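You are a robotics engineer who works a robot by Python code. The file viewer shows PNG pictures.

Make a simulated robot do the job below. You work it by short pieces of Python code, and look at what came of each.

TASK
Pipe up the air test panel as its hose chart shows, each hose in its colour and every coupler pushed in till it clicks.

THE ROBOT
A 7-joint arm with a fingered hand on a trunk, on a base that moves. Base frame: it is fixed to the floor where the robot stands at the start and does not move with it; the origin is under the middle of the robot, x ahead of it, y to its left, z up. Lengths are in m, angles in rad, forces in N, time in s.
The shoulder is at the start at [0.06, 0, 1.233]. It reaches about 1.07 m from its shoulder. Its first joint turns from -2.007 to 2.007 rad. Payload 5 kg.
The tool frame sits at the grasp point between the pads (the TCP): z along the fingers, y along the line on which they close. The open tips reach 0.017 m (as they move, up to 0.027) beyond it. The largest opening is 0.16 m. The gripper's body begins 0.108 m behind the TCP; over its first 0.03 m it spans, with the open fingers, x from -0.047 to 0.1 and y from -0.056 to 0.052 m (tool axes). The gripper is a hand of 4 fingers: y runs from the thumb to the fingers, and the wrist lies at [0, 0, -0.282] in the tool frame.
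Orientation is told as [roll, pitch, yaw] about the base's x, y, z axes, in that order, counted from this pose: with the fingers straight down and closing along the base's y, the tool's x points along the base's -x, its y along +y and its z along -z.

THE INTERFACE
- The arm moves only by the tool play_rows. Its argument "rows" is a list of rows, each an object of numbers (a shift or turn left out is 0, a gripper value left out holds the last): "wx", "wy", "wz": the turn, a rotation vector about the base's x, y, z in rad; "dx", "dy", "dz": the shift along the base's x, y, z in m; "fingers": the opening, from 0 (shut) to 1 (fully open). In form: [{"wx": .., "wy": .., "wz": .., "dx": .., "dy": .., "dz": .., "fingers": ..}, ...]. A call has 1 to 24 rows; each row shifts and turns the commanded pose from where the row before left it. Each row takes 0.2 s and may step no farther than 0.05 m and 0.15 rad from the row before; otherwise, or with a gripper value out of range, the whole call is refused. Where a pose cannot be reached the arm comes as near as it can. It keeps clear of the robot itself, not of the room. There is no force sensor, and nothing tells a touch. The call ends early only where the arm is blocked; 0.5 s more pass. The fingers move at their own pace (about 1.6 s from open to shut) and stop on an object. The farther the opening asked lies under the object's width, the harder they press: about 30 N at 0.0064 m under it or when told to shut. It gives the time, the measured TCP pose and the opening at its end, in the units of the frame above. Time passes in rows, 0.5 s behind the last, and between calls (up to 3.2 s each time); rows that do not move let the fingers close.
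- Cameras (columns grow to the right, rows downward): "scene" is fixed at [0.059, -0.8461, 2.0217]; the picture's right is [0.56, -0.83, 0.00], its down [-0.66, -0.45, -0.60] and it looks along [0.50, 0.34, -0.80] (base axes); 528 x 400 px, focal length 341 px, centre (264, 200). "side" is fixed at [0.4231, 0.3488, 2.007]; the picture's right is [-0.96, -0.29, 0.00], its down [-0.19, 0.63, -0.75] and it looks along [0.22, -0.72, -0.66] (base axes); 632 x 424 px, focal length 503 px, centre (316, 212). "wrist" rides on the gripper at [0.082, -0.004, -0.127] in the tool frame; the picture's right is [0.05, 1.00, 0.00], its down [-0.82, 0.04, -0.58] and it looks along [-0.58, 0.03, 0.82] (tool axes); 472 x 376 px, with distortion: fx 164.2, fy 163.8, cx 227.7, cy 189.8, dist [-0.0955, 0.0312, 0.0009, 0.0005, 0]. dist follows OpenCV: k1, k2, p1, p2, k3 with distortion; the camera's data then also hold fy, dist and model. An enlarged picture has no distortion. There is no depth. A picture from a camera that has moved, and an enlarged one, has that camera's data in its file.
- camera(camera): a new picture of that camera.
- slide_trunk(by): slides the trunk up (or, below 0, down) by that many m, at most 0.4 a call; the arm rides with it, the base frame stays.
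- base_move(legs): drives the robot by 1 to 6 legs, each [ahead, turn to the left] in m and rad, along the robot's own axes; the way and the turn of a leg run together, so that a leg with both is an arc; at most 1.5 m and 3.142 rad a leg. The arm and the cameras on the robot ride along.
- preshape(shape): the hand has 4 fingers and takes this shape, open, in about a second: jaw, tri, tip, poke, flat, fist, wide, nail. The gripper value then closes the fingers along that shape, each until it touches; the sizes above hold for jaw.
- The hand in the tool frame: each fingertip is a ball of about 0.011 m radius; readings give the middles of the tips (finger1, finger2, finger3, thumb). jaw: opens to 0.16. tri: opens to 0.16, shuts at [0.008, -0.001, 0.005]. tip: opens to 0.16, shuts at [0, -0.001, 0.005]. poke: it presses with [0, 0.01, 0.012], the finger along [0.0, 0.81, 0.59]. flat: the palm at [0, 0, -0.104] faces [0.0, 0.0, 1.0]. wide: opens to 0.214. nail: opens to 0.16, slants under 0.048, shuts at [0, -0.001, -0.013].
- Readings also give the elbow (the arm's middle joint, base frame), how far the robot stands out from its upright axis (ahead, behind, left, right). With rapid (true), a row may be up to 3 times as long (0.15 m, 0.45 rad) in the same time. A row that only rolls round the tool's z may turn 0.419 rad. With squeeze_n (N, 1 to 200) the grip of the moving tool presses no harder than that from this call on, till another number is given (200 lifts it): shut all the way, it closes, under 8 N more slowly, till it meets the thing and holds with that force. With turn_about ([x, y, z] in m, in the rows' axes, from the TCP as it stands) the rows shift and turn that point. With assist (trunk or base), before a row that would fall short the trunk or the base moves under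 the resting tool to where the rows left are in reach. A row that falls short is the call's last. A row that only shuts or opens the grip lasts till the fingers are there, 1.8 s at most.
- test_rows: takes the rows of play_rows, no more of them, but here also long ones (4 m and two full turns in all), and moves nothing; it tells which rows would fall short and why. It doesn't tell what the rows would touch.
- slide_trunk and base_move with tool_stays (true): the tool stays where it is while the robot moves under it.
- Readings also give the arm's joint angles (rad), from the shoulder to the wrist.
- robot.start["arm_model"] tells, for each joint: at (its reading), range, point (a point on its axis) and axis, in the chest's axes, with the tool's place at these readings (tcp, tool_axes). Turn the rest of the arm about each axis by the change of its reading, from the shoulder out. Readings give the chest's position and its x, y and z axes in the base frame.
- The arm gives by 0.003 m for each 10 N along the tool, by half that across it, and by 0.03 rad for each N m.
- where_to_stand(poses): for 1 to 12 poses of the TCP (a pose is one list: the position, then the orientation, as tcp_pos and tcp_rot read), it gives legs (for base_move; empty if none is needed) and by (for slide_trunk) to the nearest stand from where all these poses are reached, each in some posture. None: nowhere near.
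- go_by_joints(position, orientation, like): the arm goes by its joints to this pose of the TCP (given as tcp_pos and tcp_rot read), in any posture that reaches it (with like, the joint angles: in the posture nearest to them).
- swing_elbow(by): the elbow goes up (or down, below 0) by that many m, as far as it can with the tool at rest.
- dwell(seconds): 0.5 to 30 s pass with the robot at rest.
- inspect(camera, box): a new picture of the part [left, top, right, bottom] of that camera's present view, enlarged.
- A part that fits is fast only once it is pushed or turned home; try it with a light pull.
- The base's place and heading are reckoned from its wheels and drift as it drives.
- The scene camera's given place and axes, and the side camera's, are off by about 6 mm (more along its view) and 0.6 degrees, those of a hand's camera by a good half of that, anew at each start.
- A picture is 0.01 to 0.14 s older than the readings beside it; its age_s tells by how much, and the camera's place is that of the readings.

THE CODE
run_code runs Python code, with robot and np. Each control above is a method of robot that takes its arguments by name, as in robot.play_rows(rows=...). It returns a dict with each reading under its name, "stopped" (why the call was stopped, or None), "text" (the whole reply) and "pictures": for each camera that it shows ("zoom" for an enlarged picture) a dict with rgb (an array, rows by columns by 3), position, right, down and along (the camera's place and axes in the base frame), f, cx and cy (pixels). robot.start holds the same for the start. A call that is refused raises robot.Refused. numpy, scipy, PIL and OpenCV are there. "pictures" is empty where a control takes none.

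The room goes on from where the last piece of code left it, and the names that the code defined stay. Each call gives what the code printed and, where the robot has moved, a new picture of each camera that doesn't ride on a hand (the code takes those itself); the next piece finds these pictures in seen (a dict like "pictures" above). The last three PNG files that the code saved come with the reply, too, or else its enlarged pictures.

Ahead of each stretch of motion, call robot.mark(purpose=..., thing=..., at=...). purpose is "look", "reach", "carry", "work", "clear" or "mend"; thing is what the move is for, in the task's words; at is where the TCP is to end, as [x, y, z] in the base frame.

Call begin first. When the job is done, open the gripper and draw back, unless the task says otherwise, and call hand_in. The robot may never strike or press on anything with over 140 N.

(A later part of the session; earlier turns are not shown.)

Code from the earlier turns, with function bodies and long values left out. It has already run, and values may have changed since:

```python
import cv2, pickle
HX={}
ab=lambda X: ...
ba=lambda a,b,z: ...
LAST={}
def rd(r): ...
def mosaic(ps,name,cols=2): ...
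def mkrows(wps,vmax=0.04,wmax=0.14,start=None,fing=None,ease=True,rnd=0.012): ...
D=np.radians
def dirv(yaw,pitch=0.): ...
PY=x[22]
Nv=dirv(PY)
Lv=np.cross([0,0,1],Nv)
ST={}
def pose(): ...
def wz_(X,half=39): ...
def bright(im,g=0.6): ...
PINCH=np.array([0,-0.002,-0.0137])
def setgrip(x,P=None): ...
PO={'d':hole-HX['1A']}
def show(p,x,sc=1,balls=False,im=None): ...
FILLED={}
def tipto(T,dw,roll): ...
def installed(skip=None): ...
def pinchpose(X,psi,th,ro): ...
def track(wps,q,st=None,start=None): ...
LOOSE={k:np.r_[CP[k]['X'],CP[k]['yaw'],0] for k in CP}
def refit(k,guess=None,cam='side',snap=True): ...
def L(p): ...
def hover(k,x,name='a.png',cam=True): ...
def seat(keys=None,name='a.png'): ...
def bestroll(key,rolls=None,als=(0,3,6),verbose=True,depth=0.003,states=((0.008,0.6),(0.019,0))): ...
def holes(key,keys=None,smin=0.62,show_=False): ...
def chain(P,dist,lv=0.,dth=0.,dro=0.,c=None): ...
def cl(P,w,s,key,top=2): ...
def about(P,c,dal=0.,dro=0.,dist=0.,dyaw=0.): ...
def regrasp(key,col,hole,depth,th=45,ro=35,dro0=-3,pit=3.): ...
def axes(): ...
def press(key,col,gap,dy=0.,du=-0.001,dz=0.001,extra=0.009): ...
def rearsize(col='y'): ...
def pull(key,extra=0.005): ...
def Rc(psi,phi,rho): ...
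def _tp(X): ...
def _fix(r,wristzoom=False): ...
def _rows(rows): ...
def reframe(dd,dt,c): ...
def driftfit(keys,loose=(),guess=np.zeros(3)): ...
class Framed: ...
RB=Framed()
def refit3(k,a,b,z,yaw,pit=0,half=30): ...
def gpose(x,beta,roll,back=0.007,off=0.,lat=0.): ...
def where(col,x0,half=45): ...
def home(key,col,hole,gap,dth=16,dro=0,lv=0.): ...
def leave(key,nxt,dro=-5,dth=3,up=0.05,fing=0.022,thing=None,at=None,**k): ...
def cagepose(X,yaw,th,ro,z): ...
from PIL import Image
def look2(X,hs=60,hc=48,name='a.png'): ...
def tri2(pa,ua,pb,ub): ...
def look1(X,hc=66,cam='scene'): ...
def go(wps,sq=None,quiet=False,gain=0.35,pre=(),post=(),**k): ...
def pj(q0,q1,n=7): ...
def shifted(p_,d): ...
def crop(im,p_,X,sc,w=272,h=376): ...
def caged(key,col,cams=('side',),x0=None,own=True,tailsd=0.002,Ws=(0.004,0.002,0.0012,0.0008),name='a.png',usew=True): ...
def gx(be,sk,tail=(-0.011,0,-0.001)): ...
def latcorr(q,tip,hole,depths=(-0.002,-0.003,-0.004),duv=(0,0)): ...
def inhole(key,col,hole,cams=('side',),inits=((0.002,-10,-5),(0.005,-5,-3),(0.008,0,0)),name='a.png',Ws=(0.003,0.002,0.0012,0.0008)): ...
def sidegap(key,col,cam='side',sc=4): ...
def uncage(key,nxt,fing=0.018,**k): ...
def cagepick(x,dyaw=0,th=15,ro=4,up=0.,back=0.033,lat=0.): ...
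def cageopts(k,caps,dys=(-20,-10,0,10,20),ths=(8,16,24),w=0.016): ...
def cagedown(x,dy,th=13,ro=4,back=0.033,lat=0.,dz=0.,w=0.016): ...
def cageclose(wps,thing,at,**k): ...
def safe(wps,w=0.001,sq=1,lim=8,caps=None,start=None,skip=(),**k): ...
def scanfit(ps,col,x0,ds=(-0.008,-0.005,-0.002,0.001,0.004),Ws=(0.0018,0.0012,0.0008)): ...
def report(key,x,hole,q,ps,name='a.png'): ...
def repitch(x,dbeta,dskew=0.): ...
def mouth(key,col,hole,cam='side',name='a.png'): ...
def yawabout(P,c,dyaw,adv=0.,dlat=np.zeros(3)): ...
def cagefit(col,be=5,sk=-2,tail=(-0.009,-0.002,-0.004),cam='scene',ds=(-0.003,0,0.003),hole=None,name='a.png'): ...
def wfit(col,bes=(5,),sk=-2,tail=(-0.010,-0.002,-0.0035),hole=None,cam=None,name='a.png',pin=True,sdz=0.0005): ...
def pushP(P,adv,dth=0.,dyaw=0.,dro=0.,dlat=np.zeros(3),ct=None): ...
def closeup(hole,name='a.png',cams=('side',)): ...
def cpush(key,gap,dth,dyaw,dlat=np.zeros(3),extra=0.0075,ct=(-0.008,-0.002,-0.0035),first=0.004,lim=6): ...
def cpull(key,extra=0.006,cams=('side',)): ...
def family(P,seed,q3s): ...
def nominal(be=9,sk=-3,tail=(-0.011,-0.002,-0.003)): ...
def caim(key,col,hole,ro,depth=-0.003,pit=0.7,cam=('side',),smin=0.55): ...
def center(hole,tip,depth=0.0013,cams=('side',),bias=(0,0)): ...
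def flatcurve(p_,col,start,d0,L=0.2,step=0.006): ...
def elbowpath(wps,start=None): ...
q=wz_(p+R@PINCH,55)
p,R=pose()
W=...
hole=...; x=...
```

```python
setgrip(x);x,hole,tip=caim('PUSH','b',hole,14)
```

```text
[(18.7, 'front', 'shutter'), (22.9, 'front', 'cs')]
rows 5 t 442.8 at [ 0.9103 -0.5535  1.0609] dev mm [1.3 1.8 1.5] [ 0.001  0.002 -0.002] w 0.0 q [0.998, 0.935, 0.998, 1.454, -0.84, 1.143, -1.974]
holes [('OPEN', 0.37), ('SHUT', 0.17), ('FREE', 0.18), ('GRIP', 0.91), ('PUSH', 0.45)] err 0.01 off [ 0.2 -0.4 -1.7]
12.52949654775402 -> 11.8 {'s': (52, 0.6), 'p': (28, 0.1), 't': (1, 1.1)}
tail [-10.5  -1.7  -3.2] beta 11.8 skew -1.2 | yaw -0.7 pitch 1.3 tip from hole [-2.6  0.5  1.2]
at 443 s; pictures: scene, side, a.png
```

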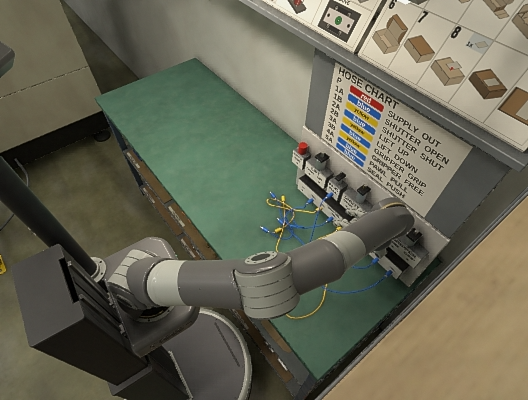

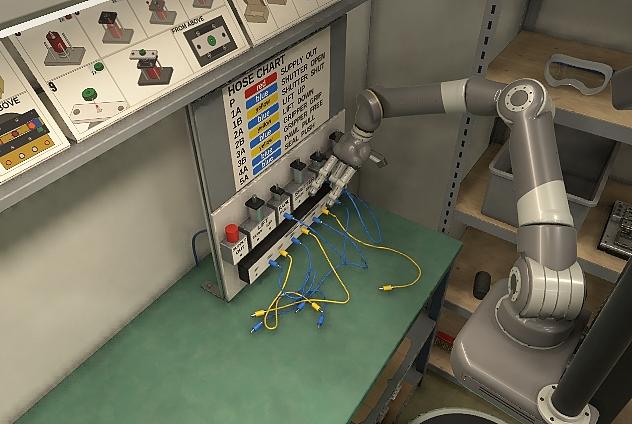

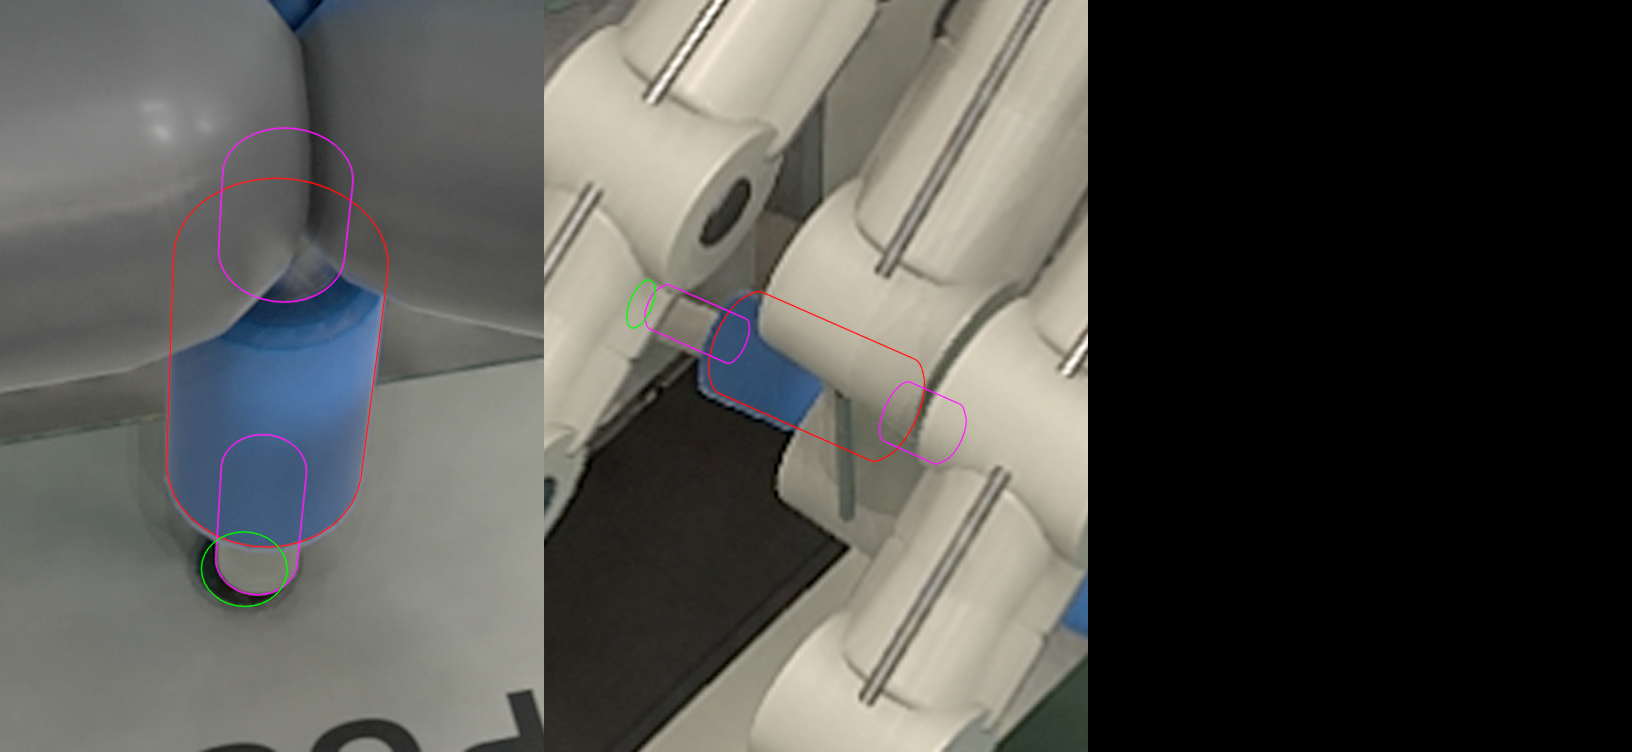

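```python
setgrip(x);center(hole,tip,depth=0.0006,bias=(-0.0002,0.0005))
```

```text
rows 4 t 444.1 at [ 0.9136 -0.5542  1.0602] dev mm [ 1.2  1.8 -0.1] [ 0.     0.002 -0.001] w 0.0 q [0.993, 0.939, 0.997, 1.445, -0.841, 1.147, -1.977]
at 444 s; pictures: scene, side, a.png
```

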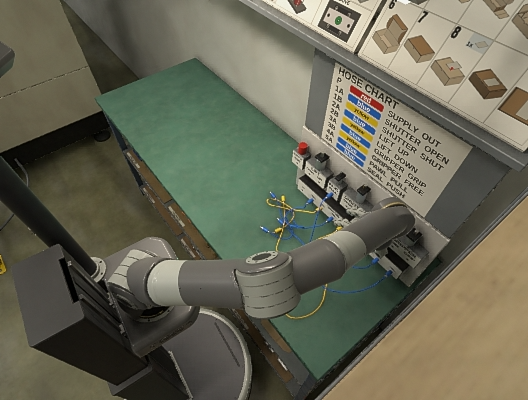

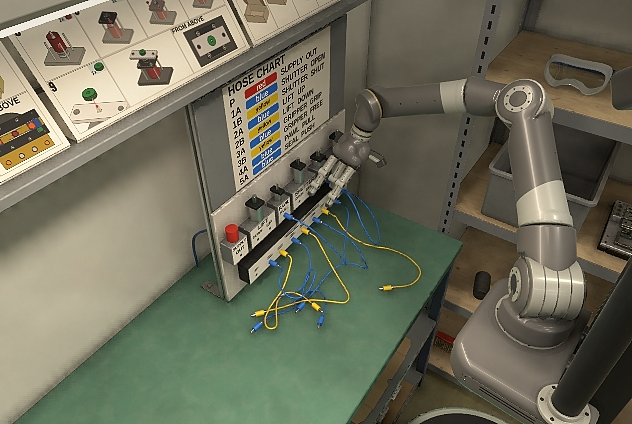

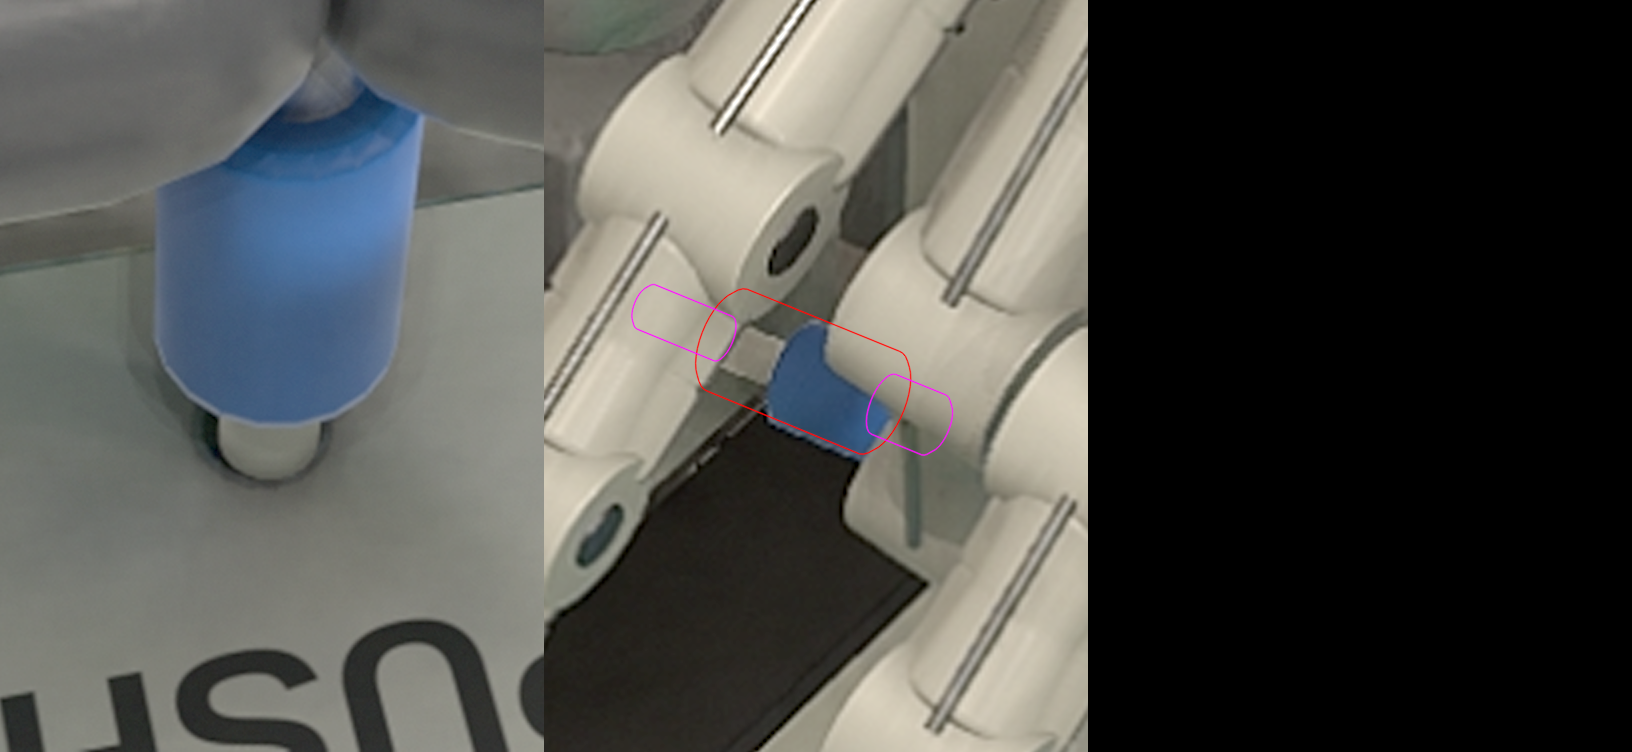

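```python
cpush('PUSH',0.0107,4,7,ba(0,0,0.0006),extra=0.008)
```

```text
[[(13.4, 'front', 'shutter'), (17.6, 'front', 'cs')], [(17.7, 'front', 'shutter'), (21.8, 'front', 'cs')], [(12.7, 'front', 'shutter'), (16.8, 'front', 'cs')]]
rows 9 t 446.1 at [ 0.9323 -0.5549  1.0603] dev mm [-3.4  1.7  0.6] [ 0.002 -0.002 -0.003] w 0.0 q [1.0, 0.988, 1.028, 1.407, -0.843, 1.134, -2.103]
[[0.031, 0.0938, 0.0043], [0.0002, 0.0068, -0.0102], [-0.0301, 0.0991, 0.0031], [0.0001, -0.0123, -0.0132]]
at 446 s; pictures: scene, side, a.png
```

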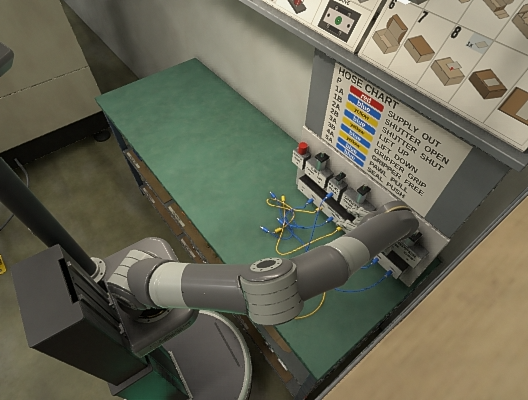

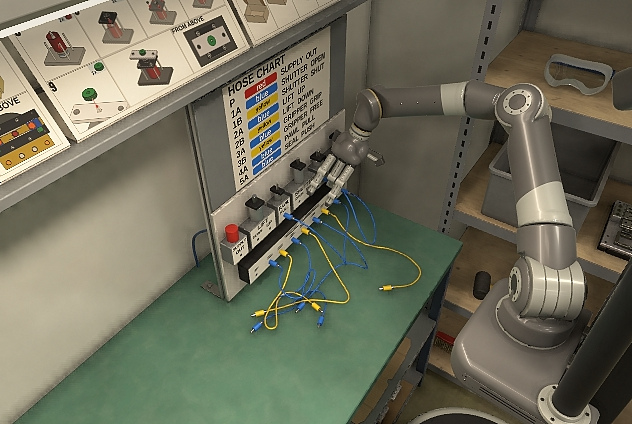

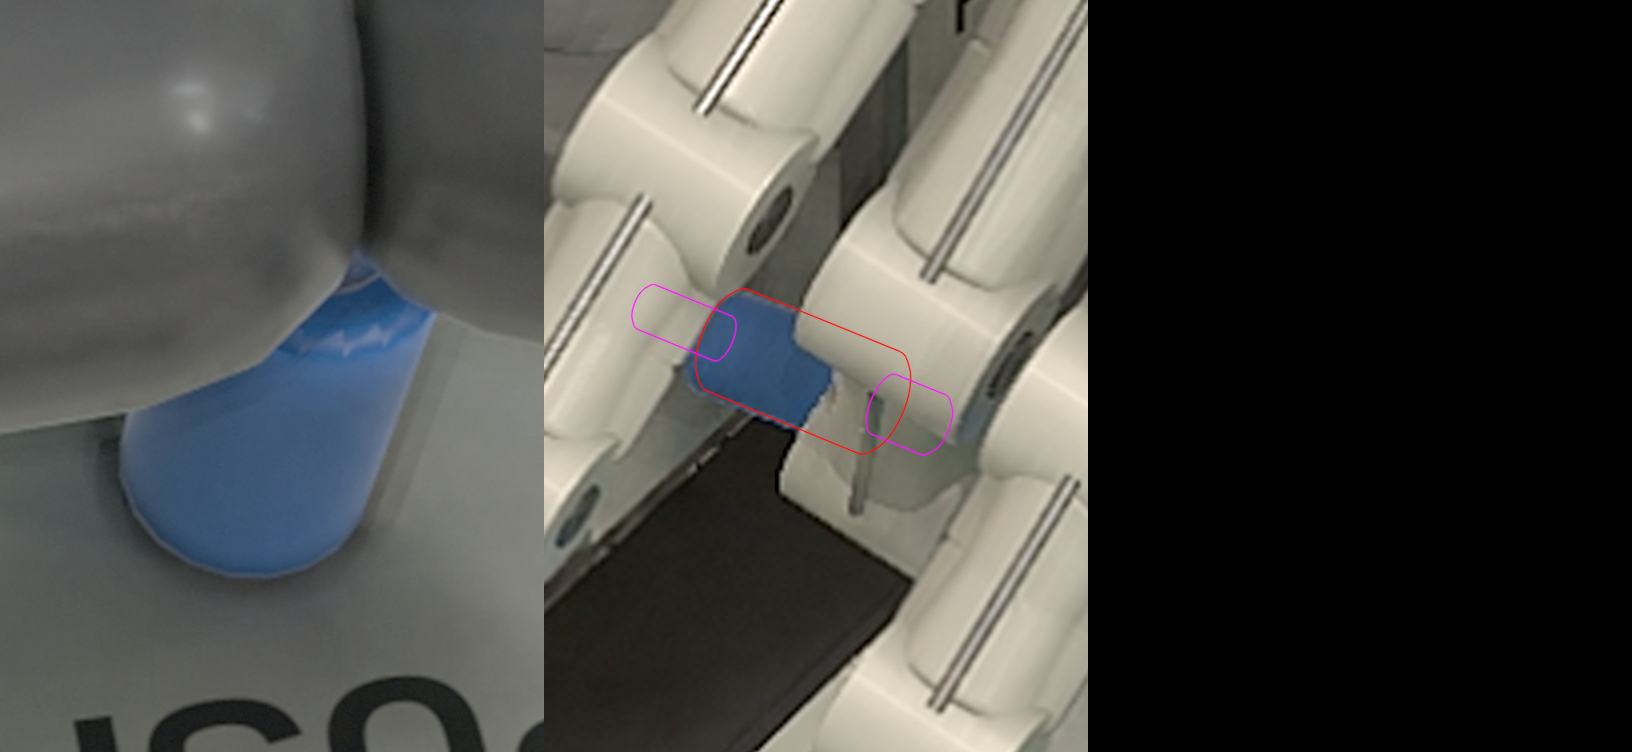

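```python
cpull('PUSH',0.007)
```

```text
rows 4 t 447.4 at [ 0.922  -0.5549  1.0603] dev mm [3.6 0.8 0.4] [ 0.001 -0.007 -0.   ] w 0.0 q [1.019, 0.977, 1.033, 1.435, -0.836, 1.117, -2.101]
hand came back 3.4 elbow [ 0.47 -0.61  1.43]
at 447 s; pictures: scene, side, a.png
```

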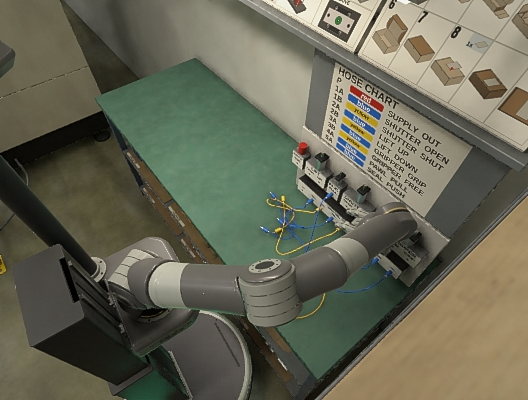

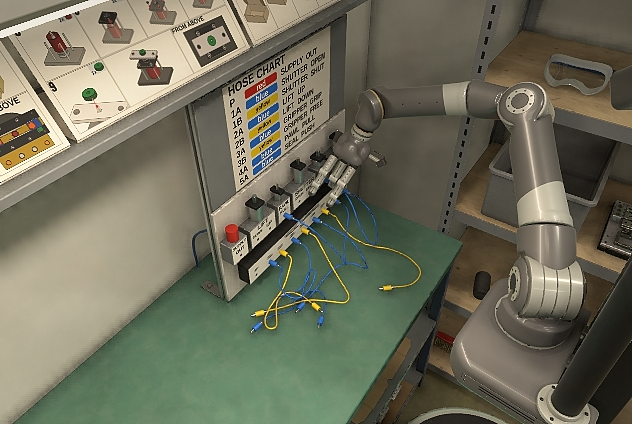

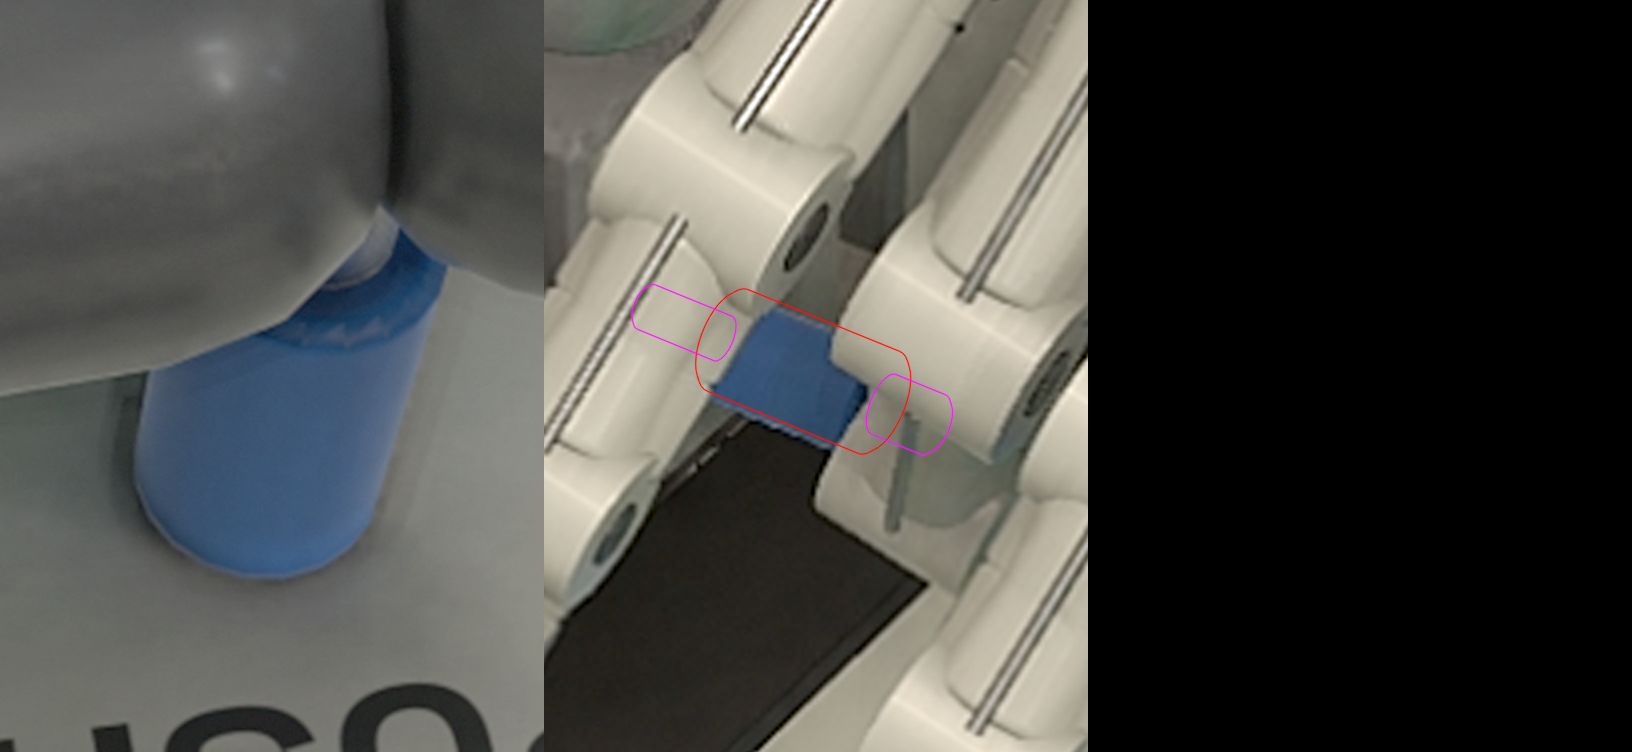

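```python
FILLED['PUSH']='b'
refit('Y2b',(0.67,-0.44,45));x=LOOSE['Y2b'].copy();x[:3]+=PO['d'];dy=-15
W=[pinchpose(ba(0.85,-0.545,1.115),8,14,10),pinchpose(ba(0.71,-0.49,1.06),20,10,6),cagepick(x,dy,10,4,0.09,0.031),cagepick(x,dy,10,4,0.05,0.031)+(0.02,)]
elbowpath(W+[cagepick(x,dy,10,4,0,0.031)]);print(track(W+[cagepick(x,dy,10,4,0,0.031)],np.array(LAST['joint angles']),start=pose()))
def uncage(key,nxt,fing=0.016,thing=None,at=None,**k):
    p,R=pose();P1=(p-0.022*R[:,2]-0.002*Nv,R,0.012);RB.mark(purpose='clear',thing='hose in socket '+key,at=L(nxt[0][0]))
    if not safe([P1]+list(nxt),w=fing,sq=0,caps=installed(key),**k): return False
    rows,_=mkrows([P1],start=pose(),fing=fing,ease=False)
    rd(RB.play_rows(rows=[dict(fingers=fing/0.16,dx=float(0.001*Nv[0]),dy=float(0.001*Nv[1])),dict(dx=float(-0.001*Nv[0]),dy=float(-0.001*Nv[1]))]+rows,squeeze_n=30));ST['cmd']=P1[:2]
    if thing: RB.mark(purpose='reach',thing=thing,at=L(at))
    return go(list(nxt),fing=fing,post=[{}],**k)
if uncage('PUSH',W,thing='yellow hose for GRIPPER FREE',at=cagepick(x,dy,10,4,0,0.031)[0],vmax=0.035):
    print('elbow',np.round(ab(np.array(LAST['elbow'])),2));seat(['PUSH','5A'],'c.png')
    refit('Y2b');x=LOOSE['Y2b'].copy();x[:3]+=PO['d'];x,im=hover('Y2b',x);q=wz_(x[:3]-0.03*Nv,120);mosaic([im,bright(q['rgb'],.6)],'a.png',2)
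```

```text
Y2b side [ 0.6688 -0.4416] 44.8 80 0.49
elbow b min -0.604 end [ 0.44 -0.58  1.48]
(array([ 1.0215,  0.7864,  0.6535,  2.3282, -1.1995,  0.3324, -1.6845]), np.float64(0.0), np.float64(0.2), np.float64(0.12))
clear 52 [(29.4, 0, 'front', 'shutter'), (29.9, 0, 'front', 'cs'), (30.2, 0, 'thumb', 'gripper'), (38.6, 2, 'palm', 'cg')]
track [ 1.19  0.72  0.86  2.36 -1.08  0.48 -1.85] (np.float64(0.0), np.float64(0.2), np.float64(0.12))
16 rows: every row is in reach
rows 15 t 451.9 at [ 0.648  -0.4597  0.9114] dev mm [1.3 1.2 0.5] [ 0.006 -0.002 -0.001] w 0.0166 q [1.206, 0.733, 0.883, 2.36, -1.115, 0.494, -1.831]
elbow [ 0.4  -0.59  1.5 ]
PUSH [(0.1, 154, 0.47), (-0.1, 76, 0.39), (-0.5, 78, 0.51)]
5A [(0.1, 144, 0.27), (-0.2, 77, 0.22), (-0.8, 67, 0.3)]
Y2b side [ 0.669  -0.4413] 41.2 44 0.27
hover fit [ 0.6676 -0.4434  0.8698] 44.8 77 0.39 shift [-1.6 -1.7  0.9]
at 452 s; pictures: scene, side, c.png, a.png
```

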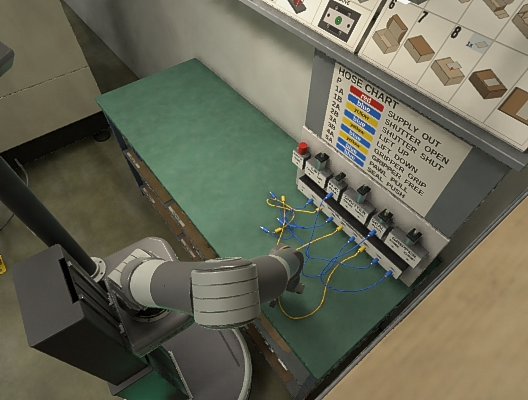

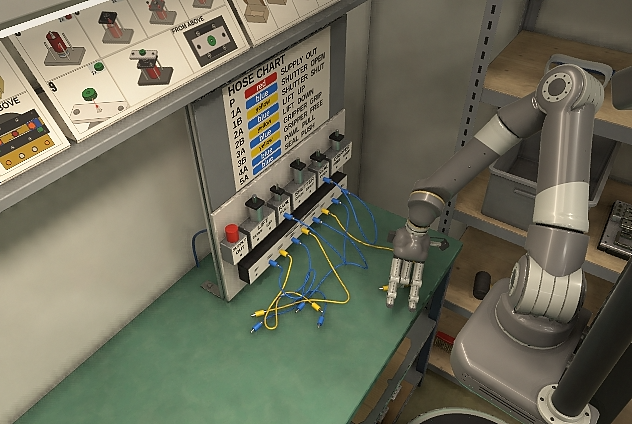

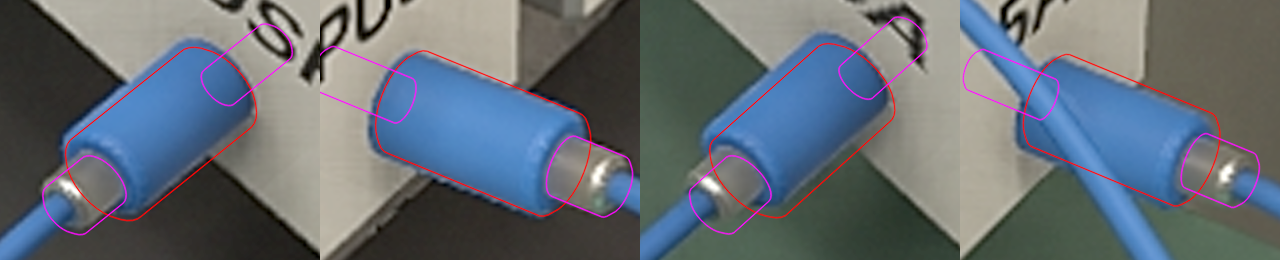

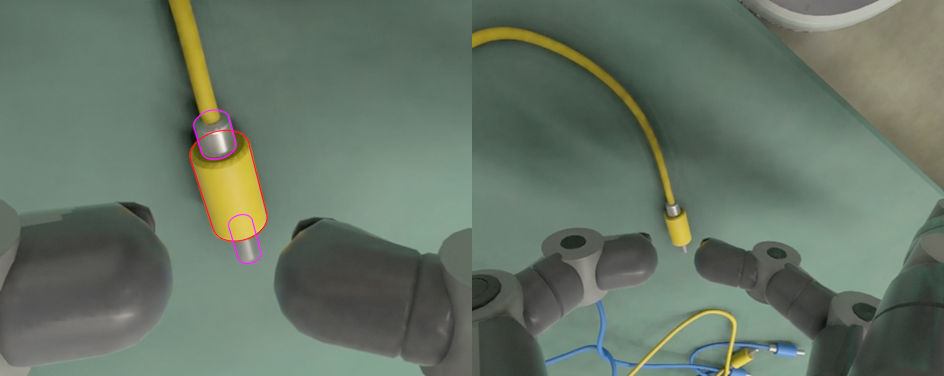

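```python
cagedown(x,dy,11,4.3,back=0.031,dz=0.0002)
```

```text
rows 7 t 453.5 at [ 0.6464 -0.4614  0.8614] dev mm [ 0.4  0.3 -0.2] [0.003 0.001 0.003] w 0.0166 q [1.072, 0.806, 0.689, 2.337, -1.25, 0.342, -1.667]
[[-0.0006, 0.0197, -0.012], [0.0002, -0.0211, -0.0138]]
at 454 s; pictures: scene, side, a.png
```

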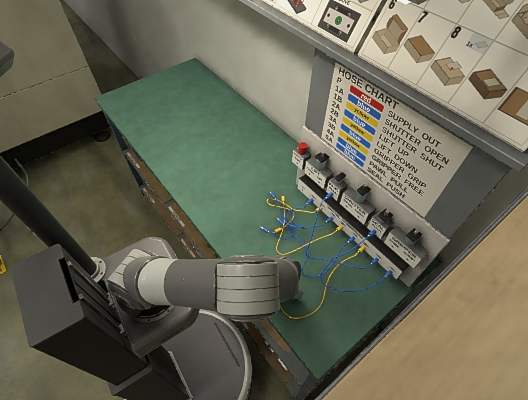

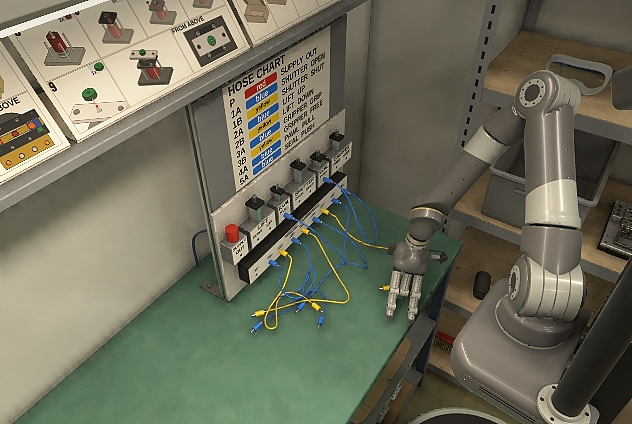

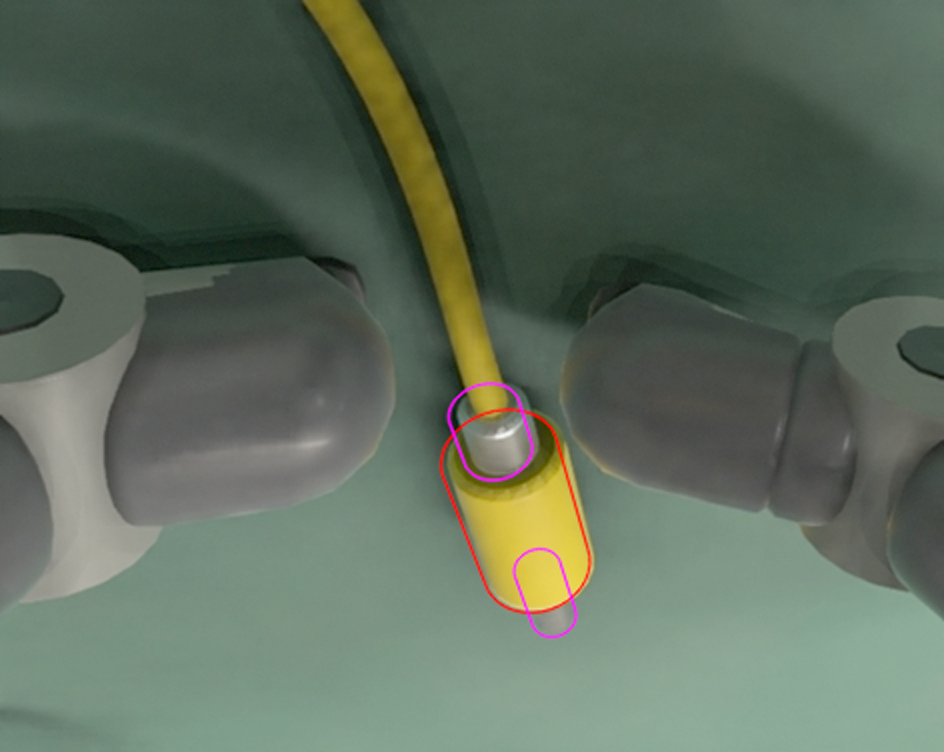

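```python
nominal(11,-2);p,R=pose()
for ro in(14,18,22):
    P=tipto(HX['FREE']+PO['d']+0.002*Nv,dirv(PY,D(1)),D(ro));print(ro,cl(P,0.001,1,'FREE',3),cl(pushP(P,0.013,4,6),0.001,1,'FREE',3))
W=[(p+[0,0,0.014],R,0.007),pinchpose(ba(0.665,-0.50,0.98),20,10,6),pinchpose(ba(0.76,-0.60,1.085),4,11,13),pinchpose(ba(0.85,-0.63,1.09),2,12,18),tipto(HX['FREE']+PO['d']-0.018*Nv,dirv(PY,D(1.5)),D(18))+(0.014,)]
elbowpath(W)
if safe(W,vmax=0.032,skip=('thumb','finger','rear','front')):
    cageclose(W,'yellow hose to socket GRIPPER FREE',W[-1][0],vmax=0.032,post=[{}]);print('elbow',np.round(ab(np.array(LAST['elbow'])),2))
    hole=holes('FREE','self');x,tip=wfit('y',(4,9,14,19),hole=hole,cam=('side',),tail=(-0.011,-0.002,-0.003),sdz=0.0002)
```

```text
14 [(16.0, 'front', 'seal'), (16.2, 'front', 'PUSH'), (19.6, 'front', 'cse')] [(13.2, 'front', 'seal'), (16.2, 'palm', 'cg'), (17.0, 'front', 'cse')]
18 [(16.1, 'front', 'seal'), (19.3, 'front', 'cse'), (19.8, 'front', 'PUSH')] [(13.1, 'front', 'seal'), (16.5, 'front', 'cse'), (16.5, 'palm', 'cg')]
22 [(16.2, 'front', 'seal'), (19.4, 'front', 'cse'), (23.3, 'front', 'shutter')] [(13.0, 'front', 'seal'), (16.1, 'front', 'cse'), (18.7, 'palm', 'cg')]
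elbow b min -0.626 end [ 0.46 -0.63  1.42]
clear 54 [(24.5, 53, 'front', 'PUSH'), (36.4, 53, 'front', 'seal'), (39.8, 53, 'front', 'cse'), (46.3, 52, 'front', 'shutter')]
track [ 1.06  1.03  0.98  1.28 -0.82  1.32 -2.25] (np.float64(0.0), np.float64(0.23), np.float64(0.12))
19 rows: every row is in reach
rows 20 t 459.5 at [ 0.894  -0.6272  1.0602] dev mm [-1.6  0.3  1. ] [-0.007  0.003 -0.003] w 0.0 q [1.075, 1.026, 1.011, 1.299, -0.853, 1.316, -2.225]
[[0.03, 0.095, 0.0049], [-0.0001, 0.0079, -0.0109], [-0.0294, 0.0943, 0.004], [0.0001, -0.0121, -0.0127]]
elbow [ 0.46 -0.63  1.42]
holes [('OPEN', 0.1), ('SHUT', 0.29), ('GRIP', 0.99), ('FREE', 0.99)] err 0.21 off [ 2.6  0.4 -2.6]
4 -> 9.9 {'s': (44, 0.7), 'p': (8, 3.1), 't': (3, 1.9)}
9 -> 14.0 {'s': (44, 0.5), 'p': (9, 1.2), 't': (1, 5.3)}
14 -> 18.0 {'s': (48, 0.4), 'p': (23, 0.3), 't': (1, 1.9)}
19 -> 18.0 {'s': (48, 0.3), 'p': (22, 0.2), 't': (1, 5.1)}
tail [-11.8  -1.   -3.3] beta 18.0 skew 0.7 | yaw 4.7 pitch -4.3 tip from hole [-20.3   3.6  -2.6]
at 460 s; pictures: scene, side, a.png
```

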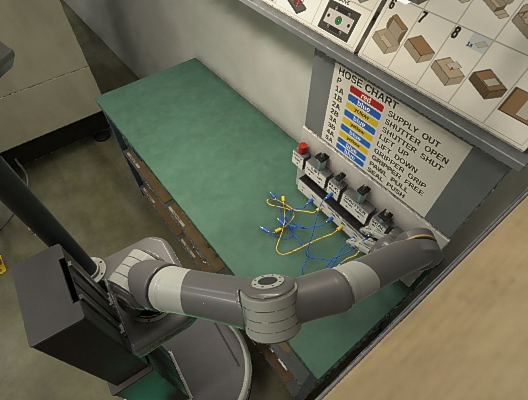

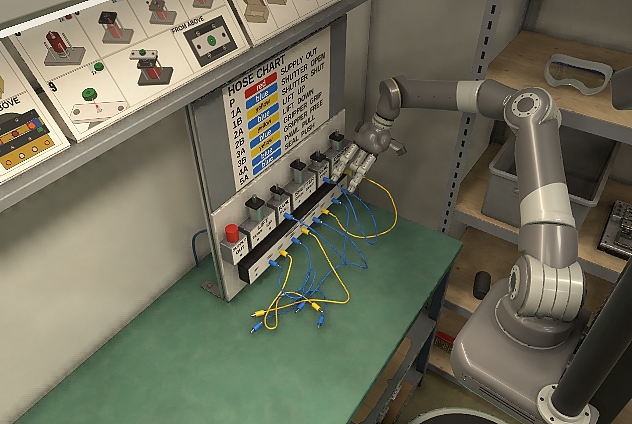

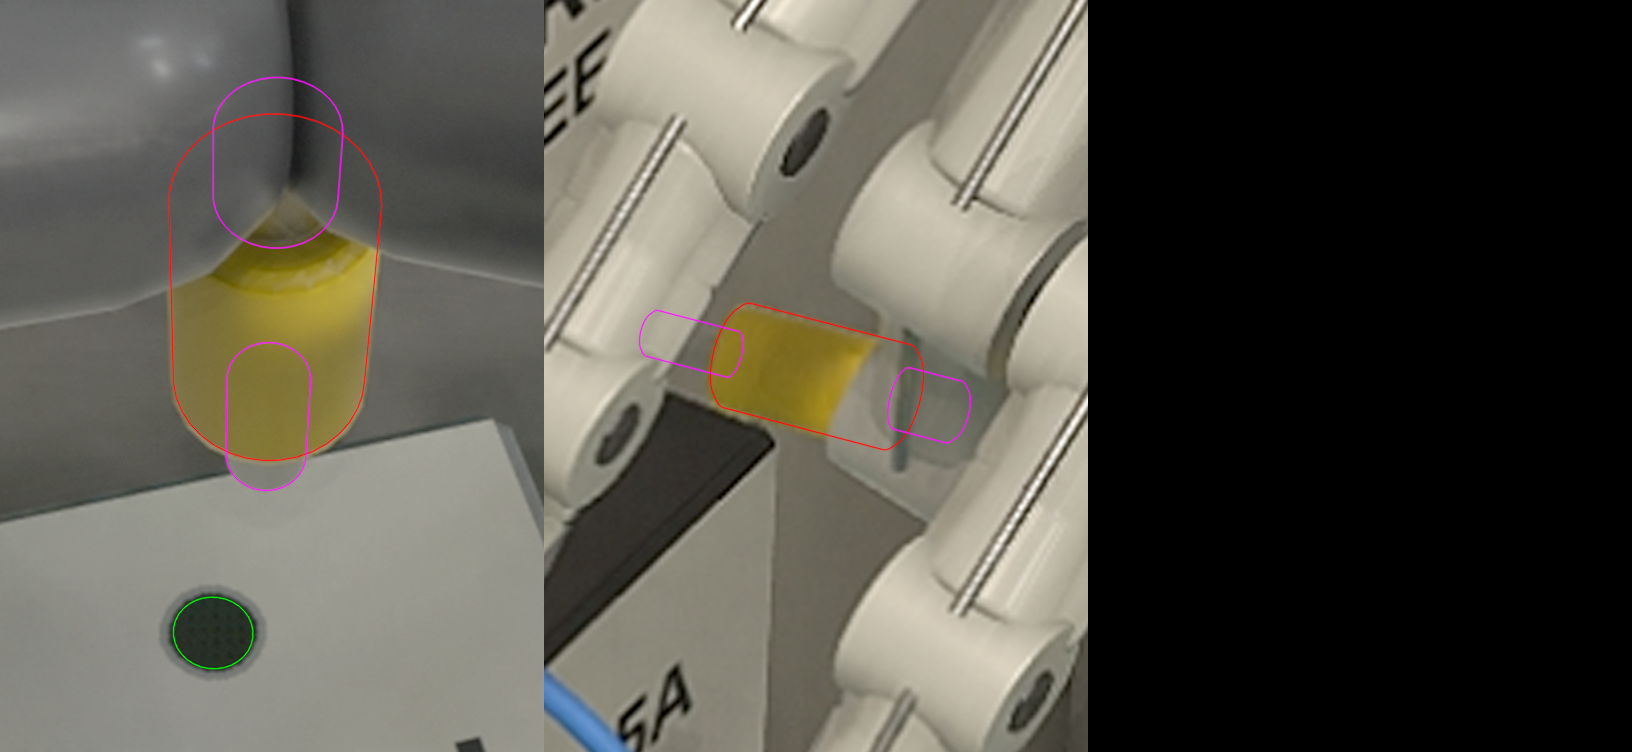

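```python
setgrip(x);x,hole,tip=caim('FREE','y',hole,18,depth=-0.004)
```

```text
[(17.9, 'front', 'seal'), (19.6, 'front', 'PUSH')]
rows 5 t 460.7 at [ 0.9108 -0.6264  1.0581] dev mm [-0.   0.1  1. ] [ 0.001 -0.001  0.003] w 0.0 q [1.117, 1.033, 1.04, 1.36, -0.808, 1.148, -2.115]
holes [('OPEN', 0.19), ('SHUT', 1.0), ('GRIP', 0.96), ('FREE', 0.57)] err 0.59 off [ 1.3  0.3 -1.9]
17.96242489917819 -> 16.9 {'s': (45, 0.4), 'p': (23, 0.2), 't': (1, 3.3)}
tail [-11.4  -1.   -3.4] beta 16.9 skew 0.3 | yaw -0.7 pitch 1.5 tip from hole [-3.2 -0.3 -0.1]
at 461 s; pictures: scene, side, a.png
```

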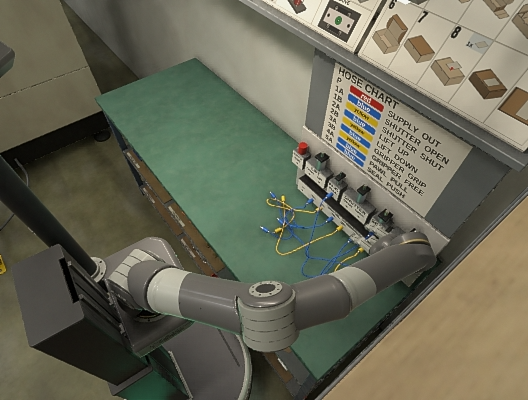

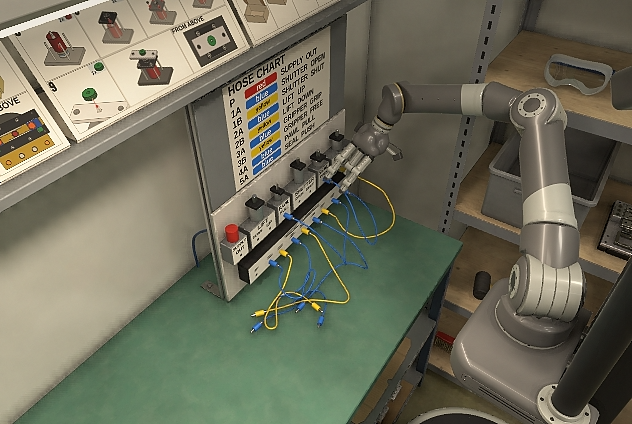

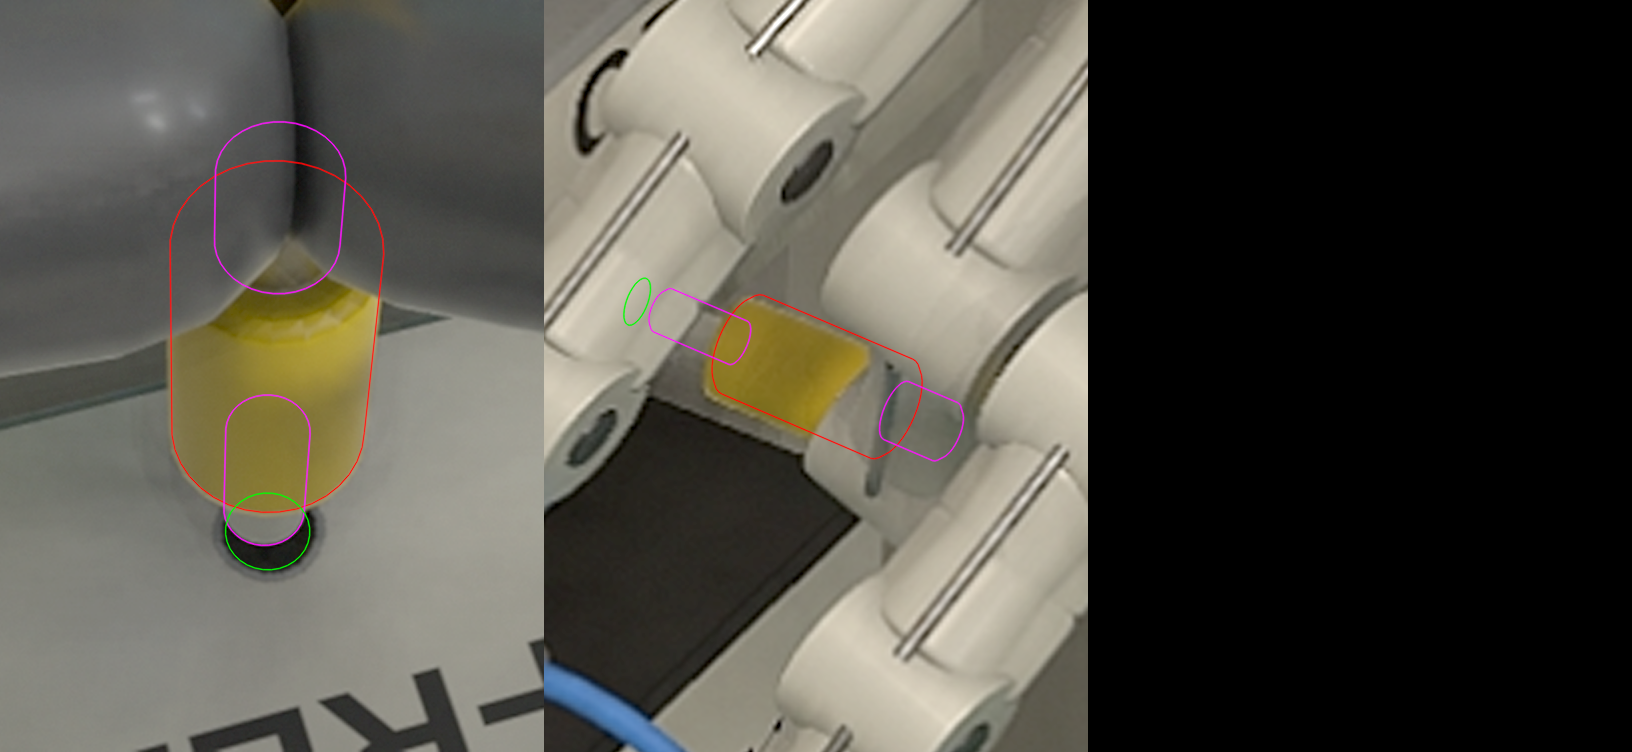

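```python
setgrip(x);center(hole,tip,depth=0.001,bias=(0,0.0002))
```

```text
rows 4 t 461.6 at [ 0.9149 -0.626   1.0583] dev mm [ 1.  -0.3 -1.1] [-0.    -0.001  0.003] w 0.0 q [1.1, 1.042, 1.035, 1.337, -0.81, 1.157, -2.119]
at 462 s; pictures: scene, side, a.png
```

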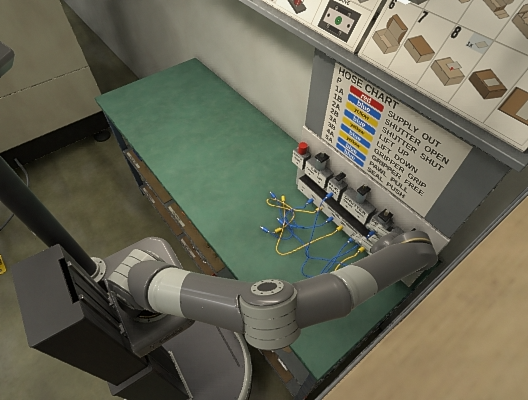

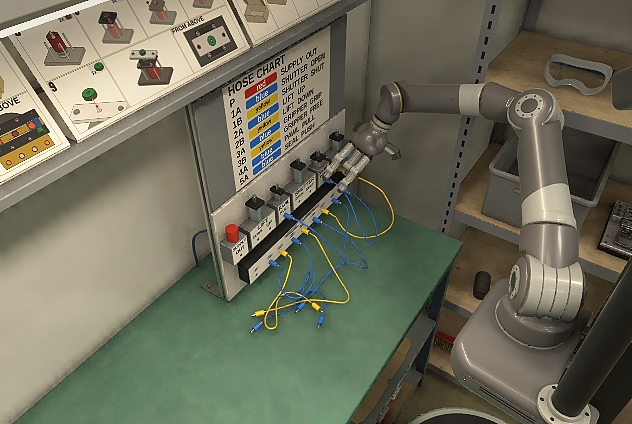

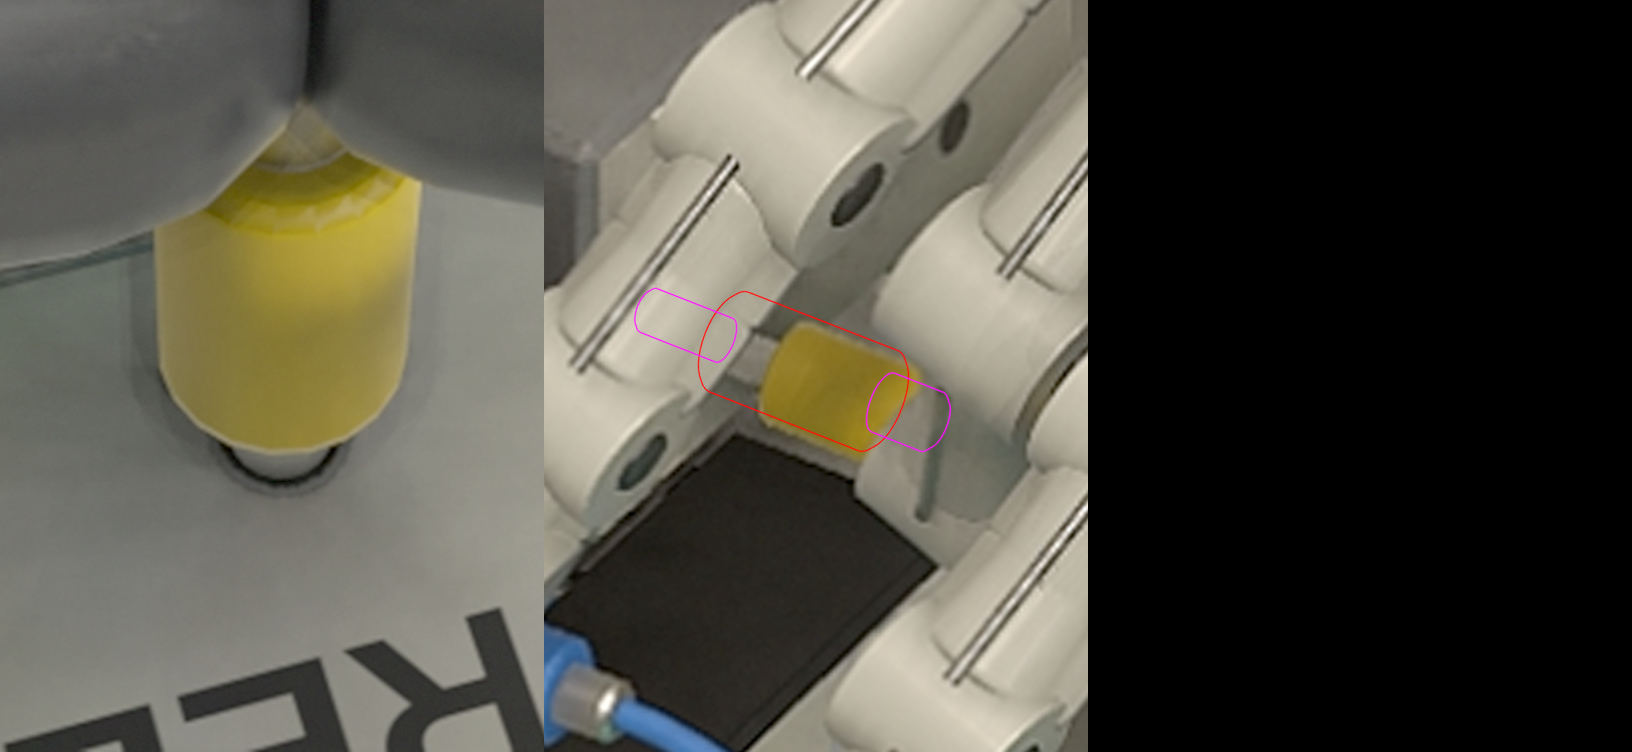

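```python
cpush('FREE',0.010,0,8,ba(0,0,0.0012),extra=0.0085)
```

```text
[[(11.7, 'front', 'seal'), (17.8, 'front', 'cse')], [(17.8, 'front', 'seal'), (21.9, 'front', 'PUSH')], [(12.8, 'front', 'seal'), (17.2, 'front', 'cse')]]
rows 9 t 463.5 at [ 0.933  -0.627   1.0595] dev mm [-3.2 -1.1 -0.1] [ 0.005 -0.001 -0.006] w 0.0 q [1.028, 1.098, 1.026, 1.19, -0.843, 1.306, -2.318]
[[0.03, 0.095, 0.0049], [-0.0001, 0.0079, -0.0109], [-0.0294, 0.0943, 0.004], [0.0001, -0.0121, -0.0127]]
at 464 s; pictures: scene, side, a.png
```

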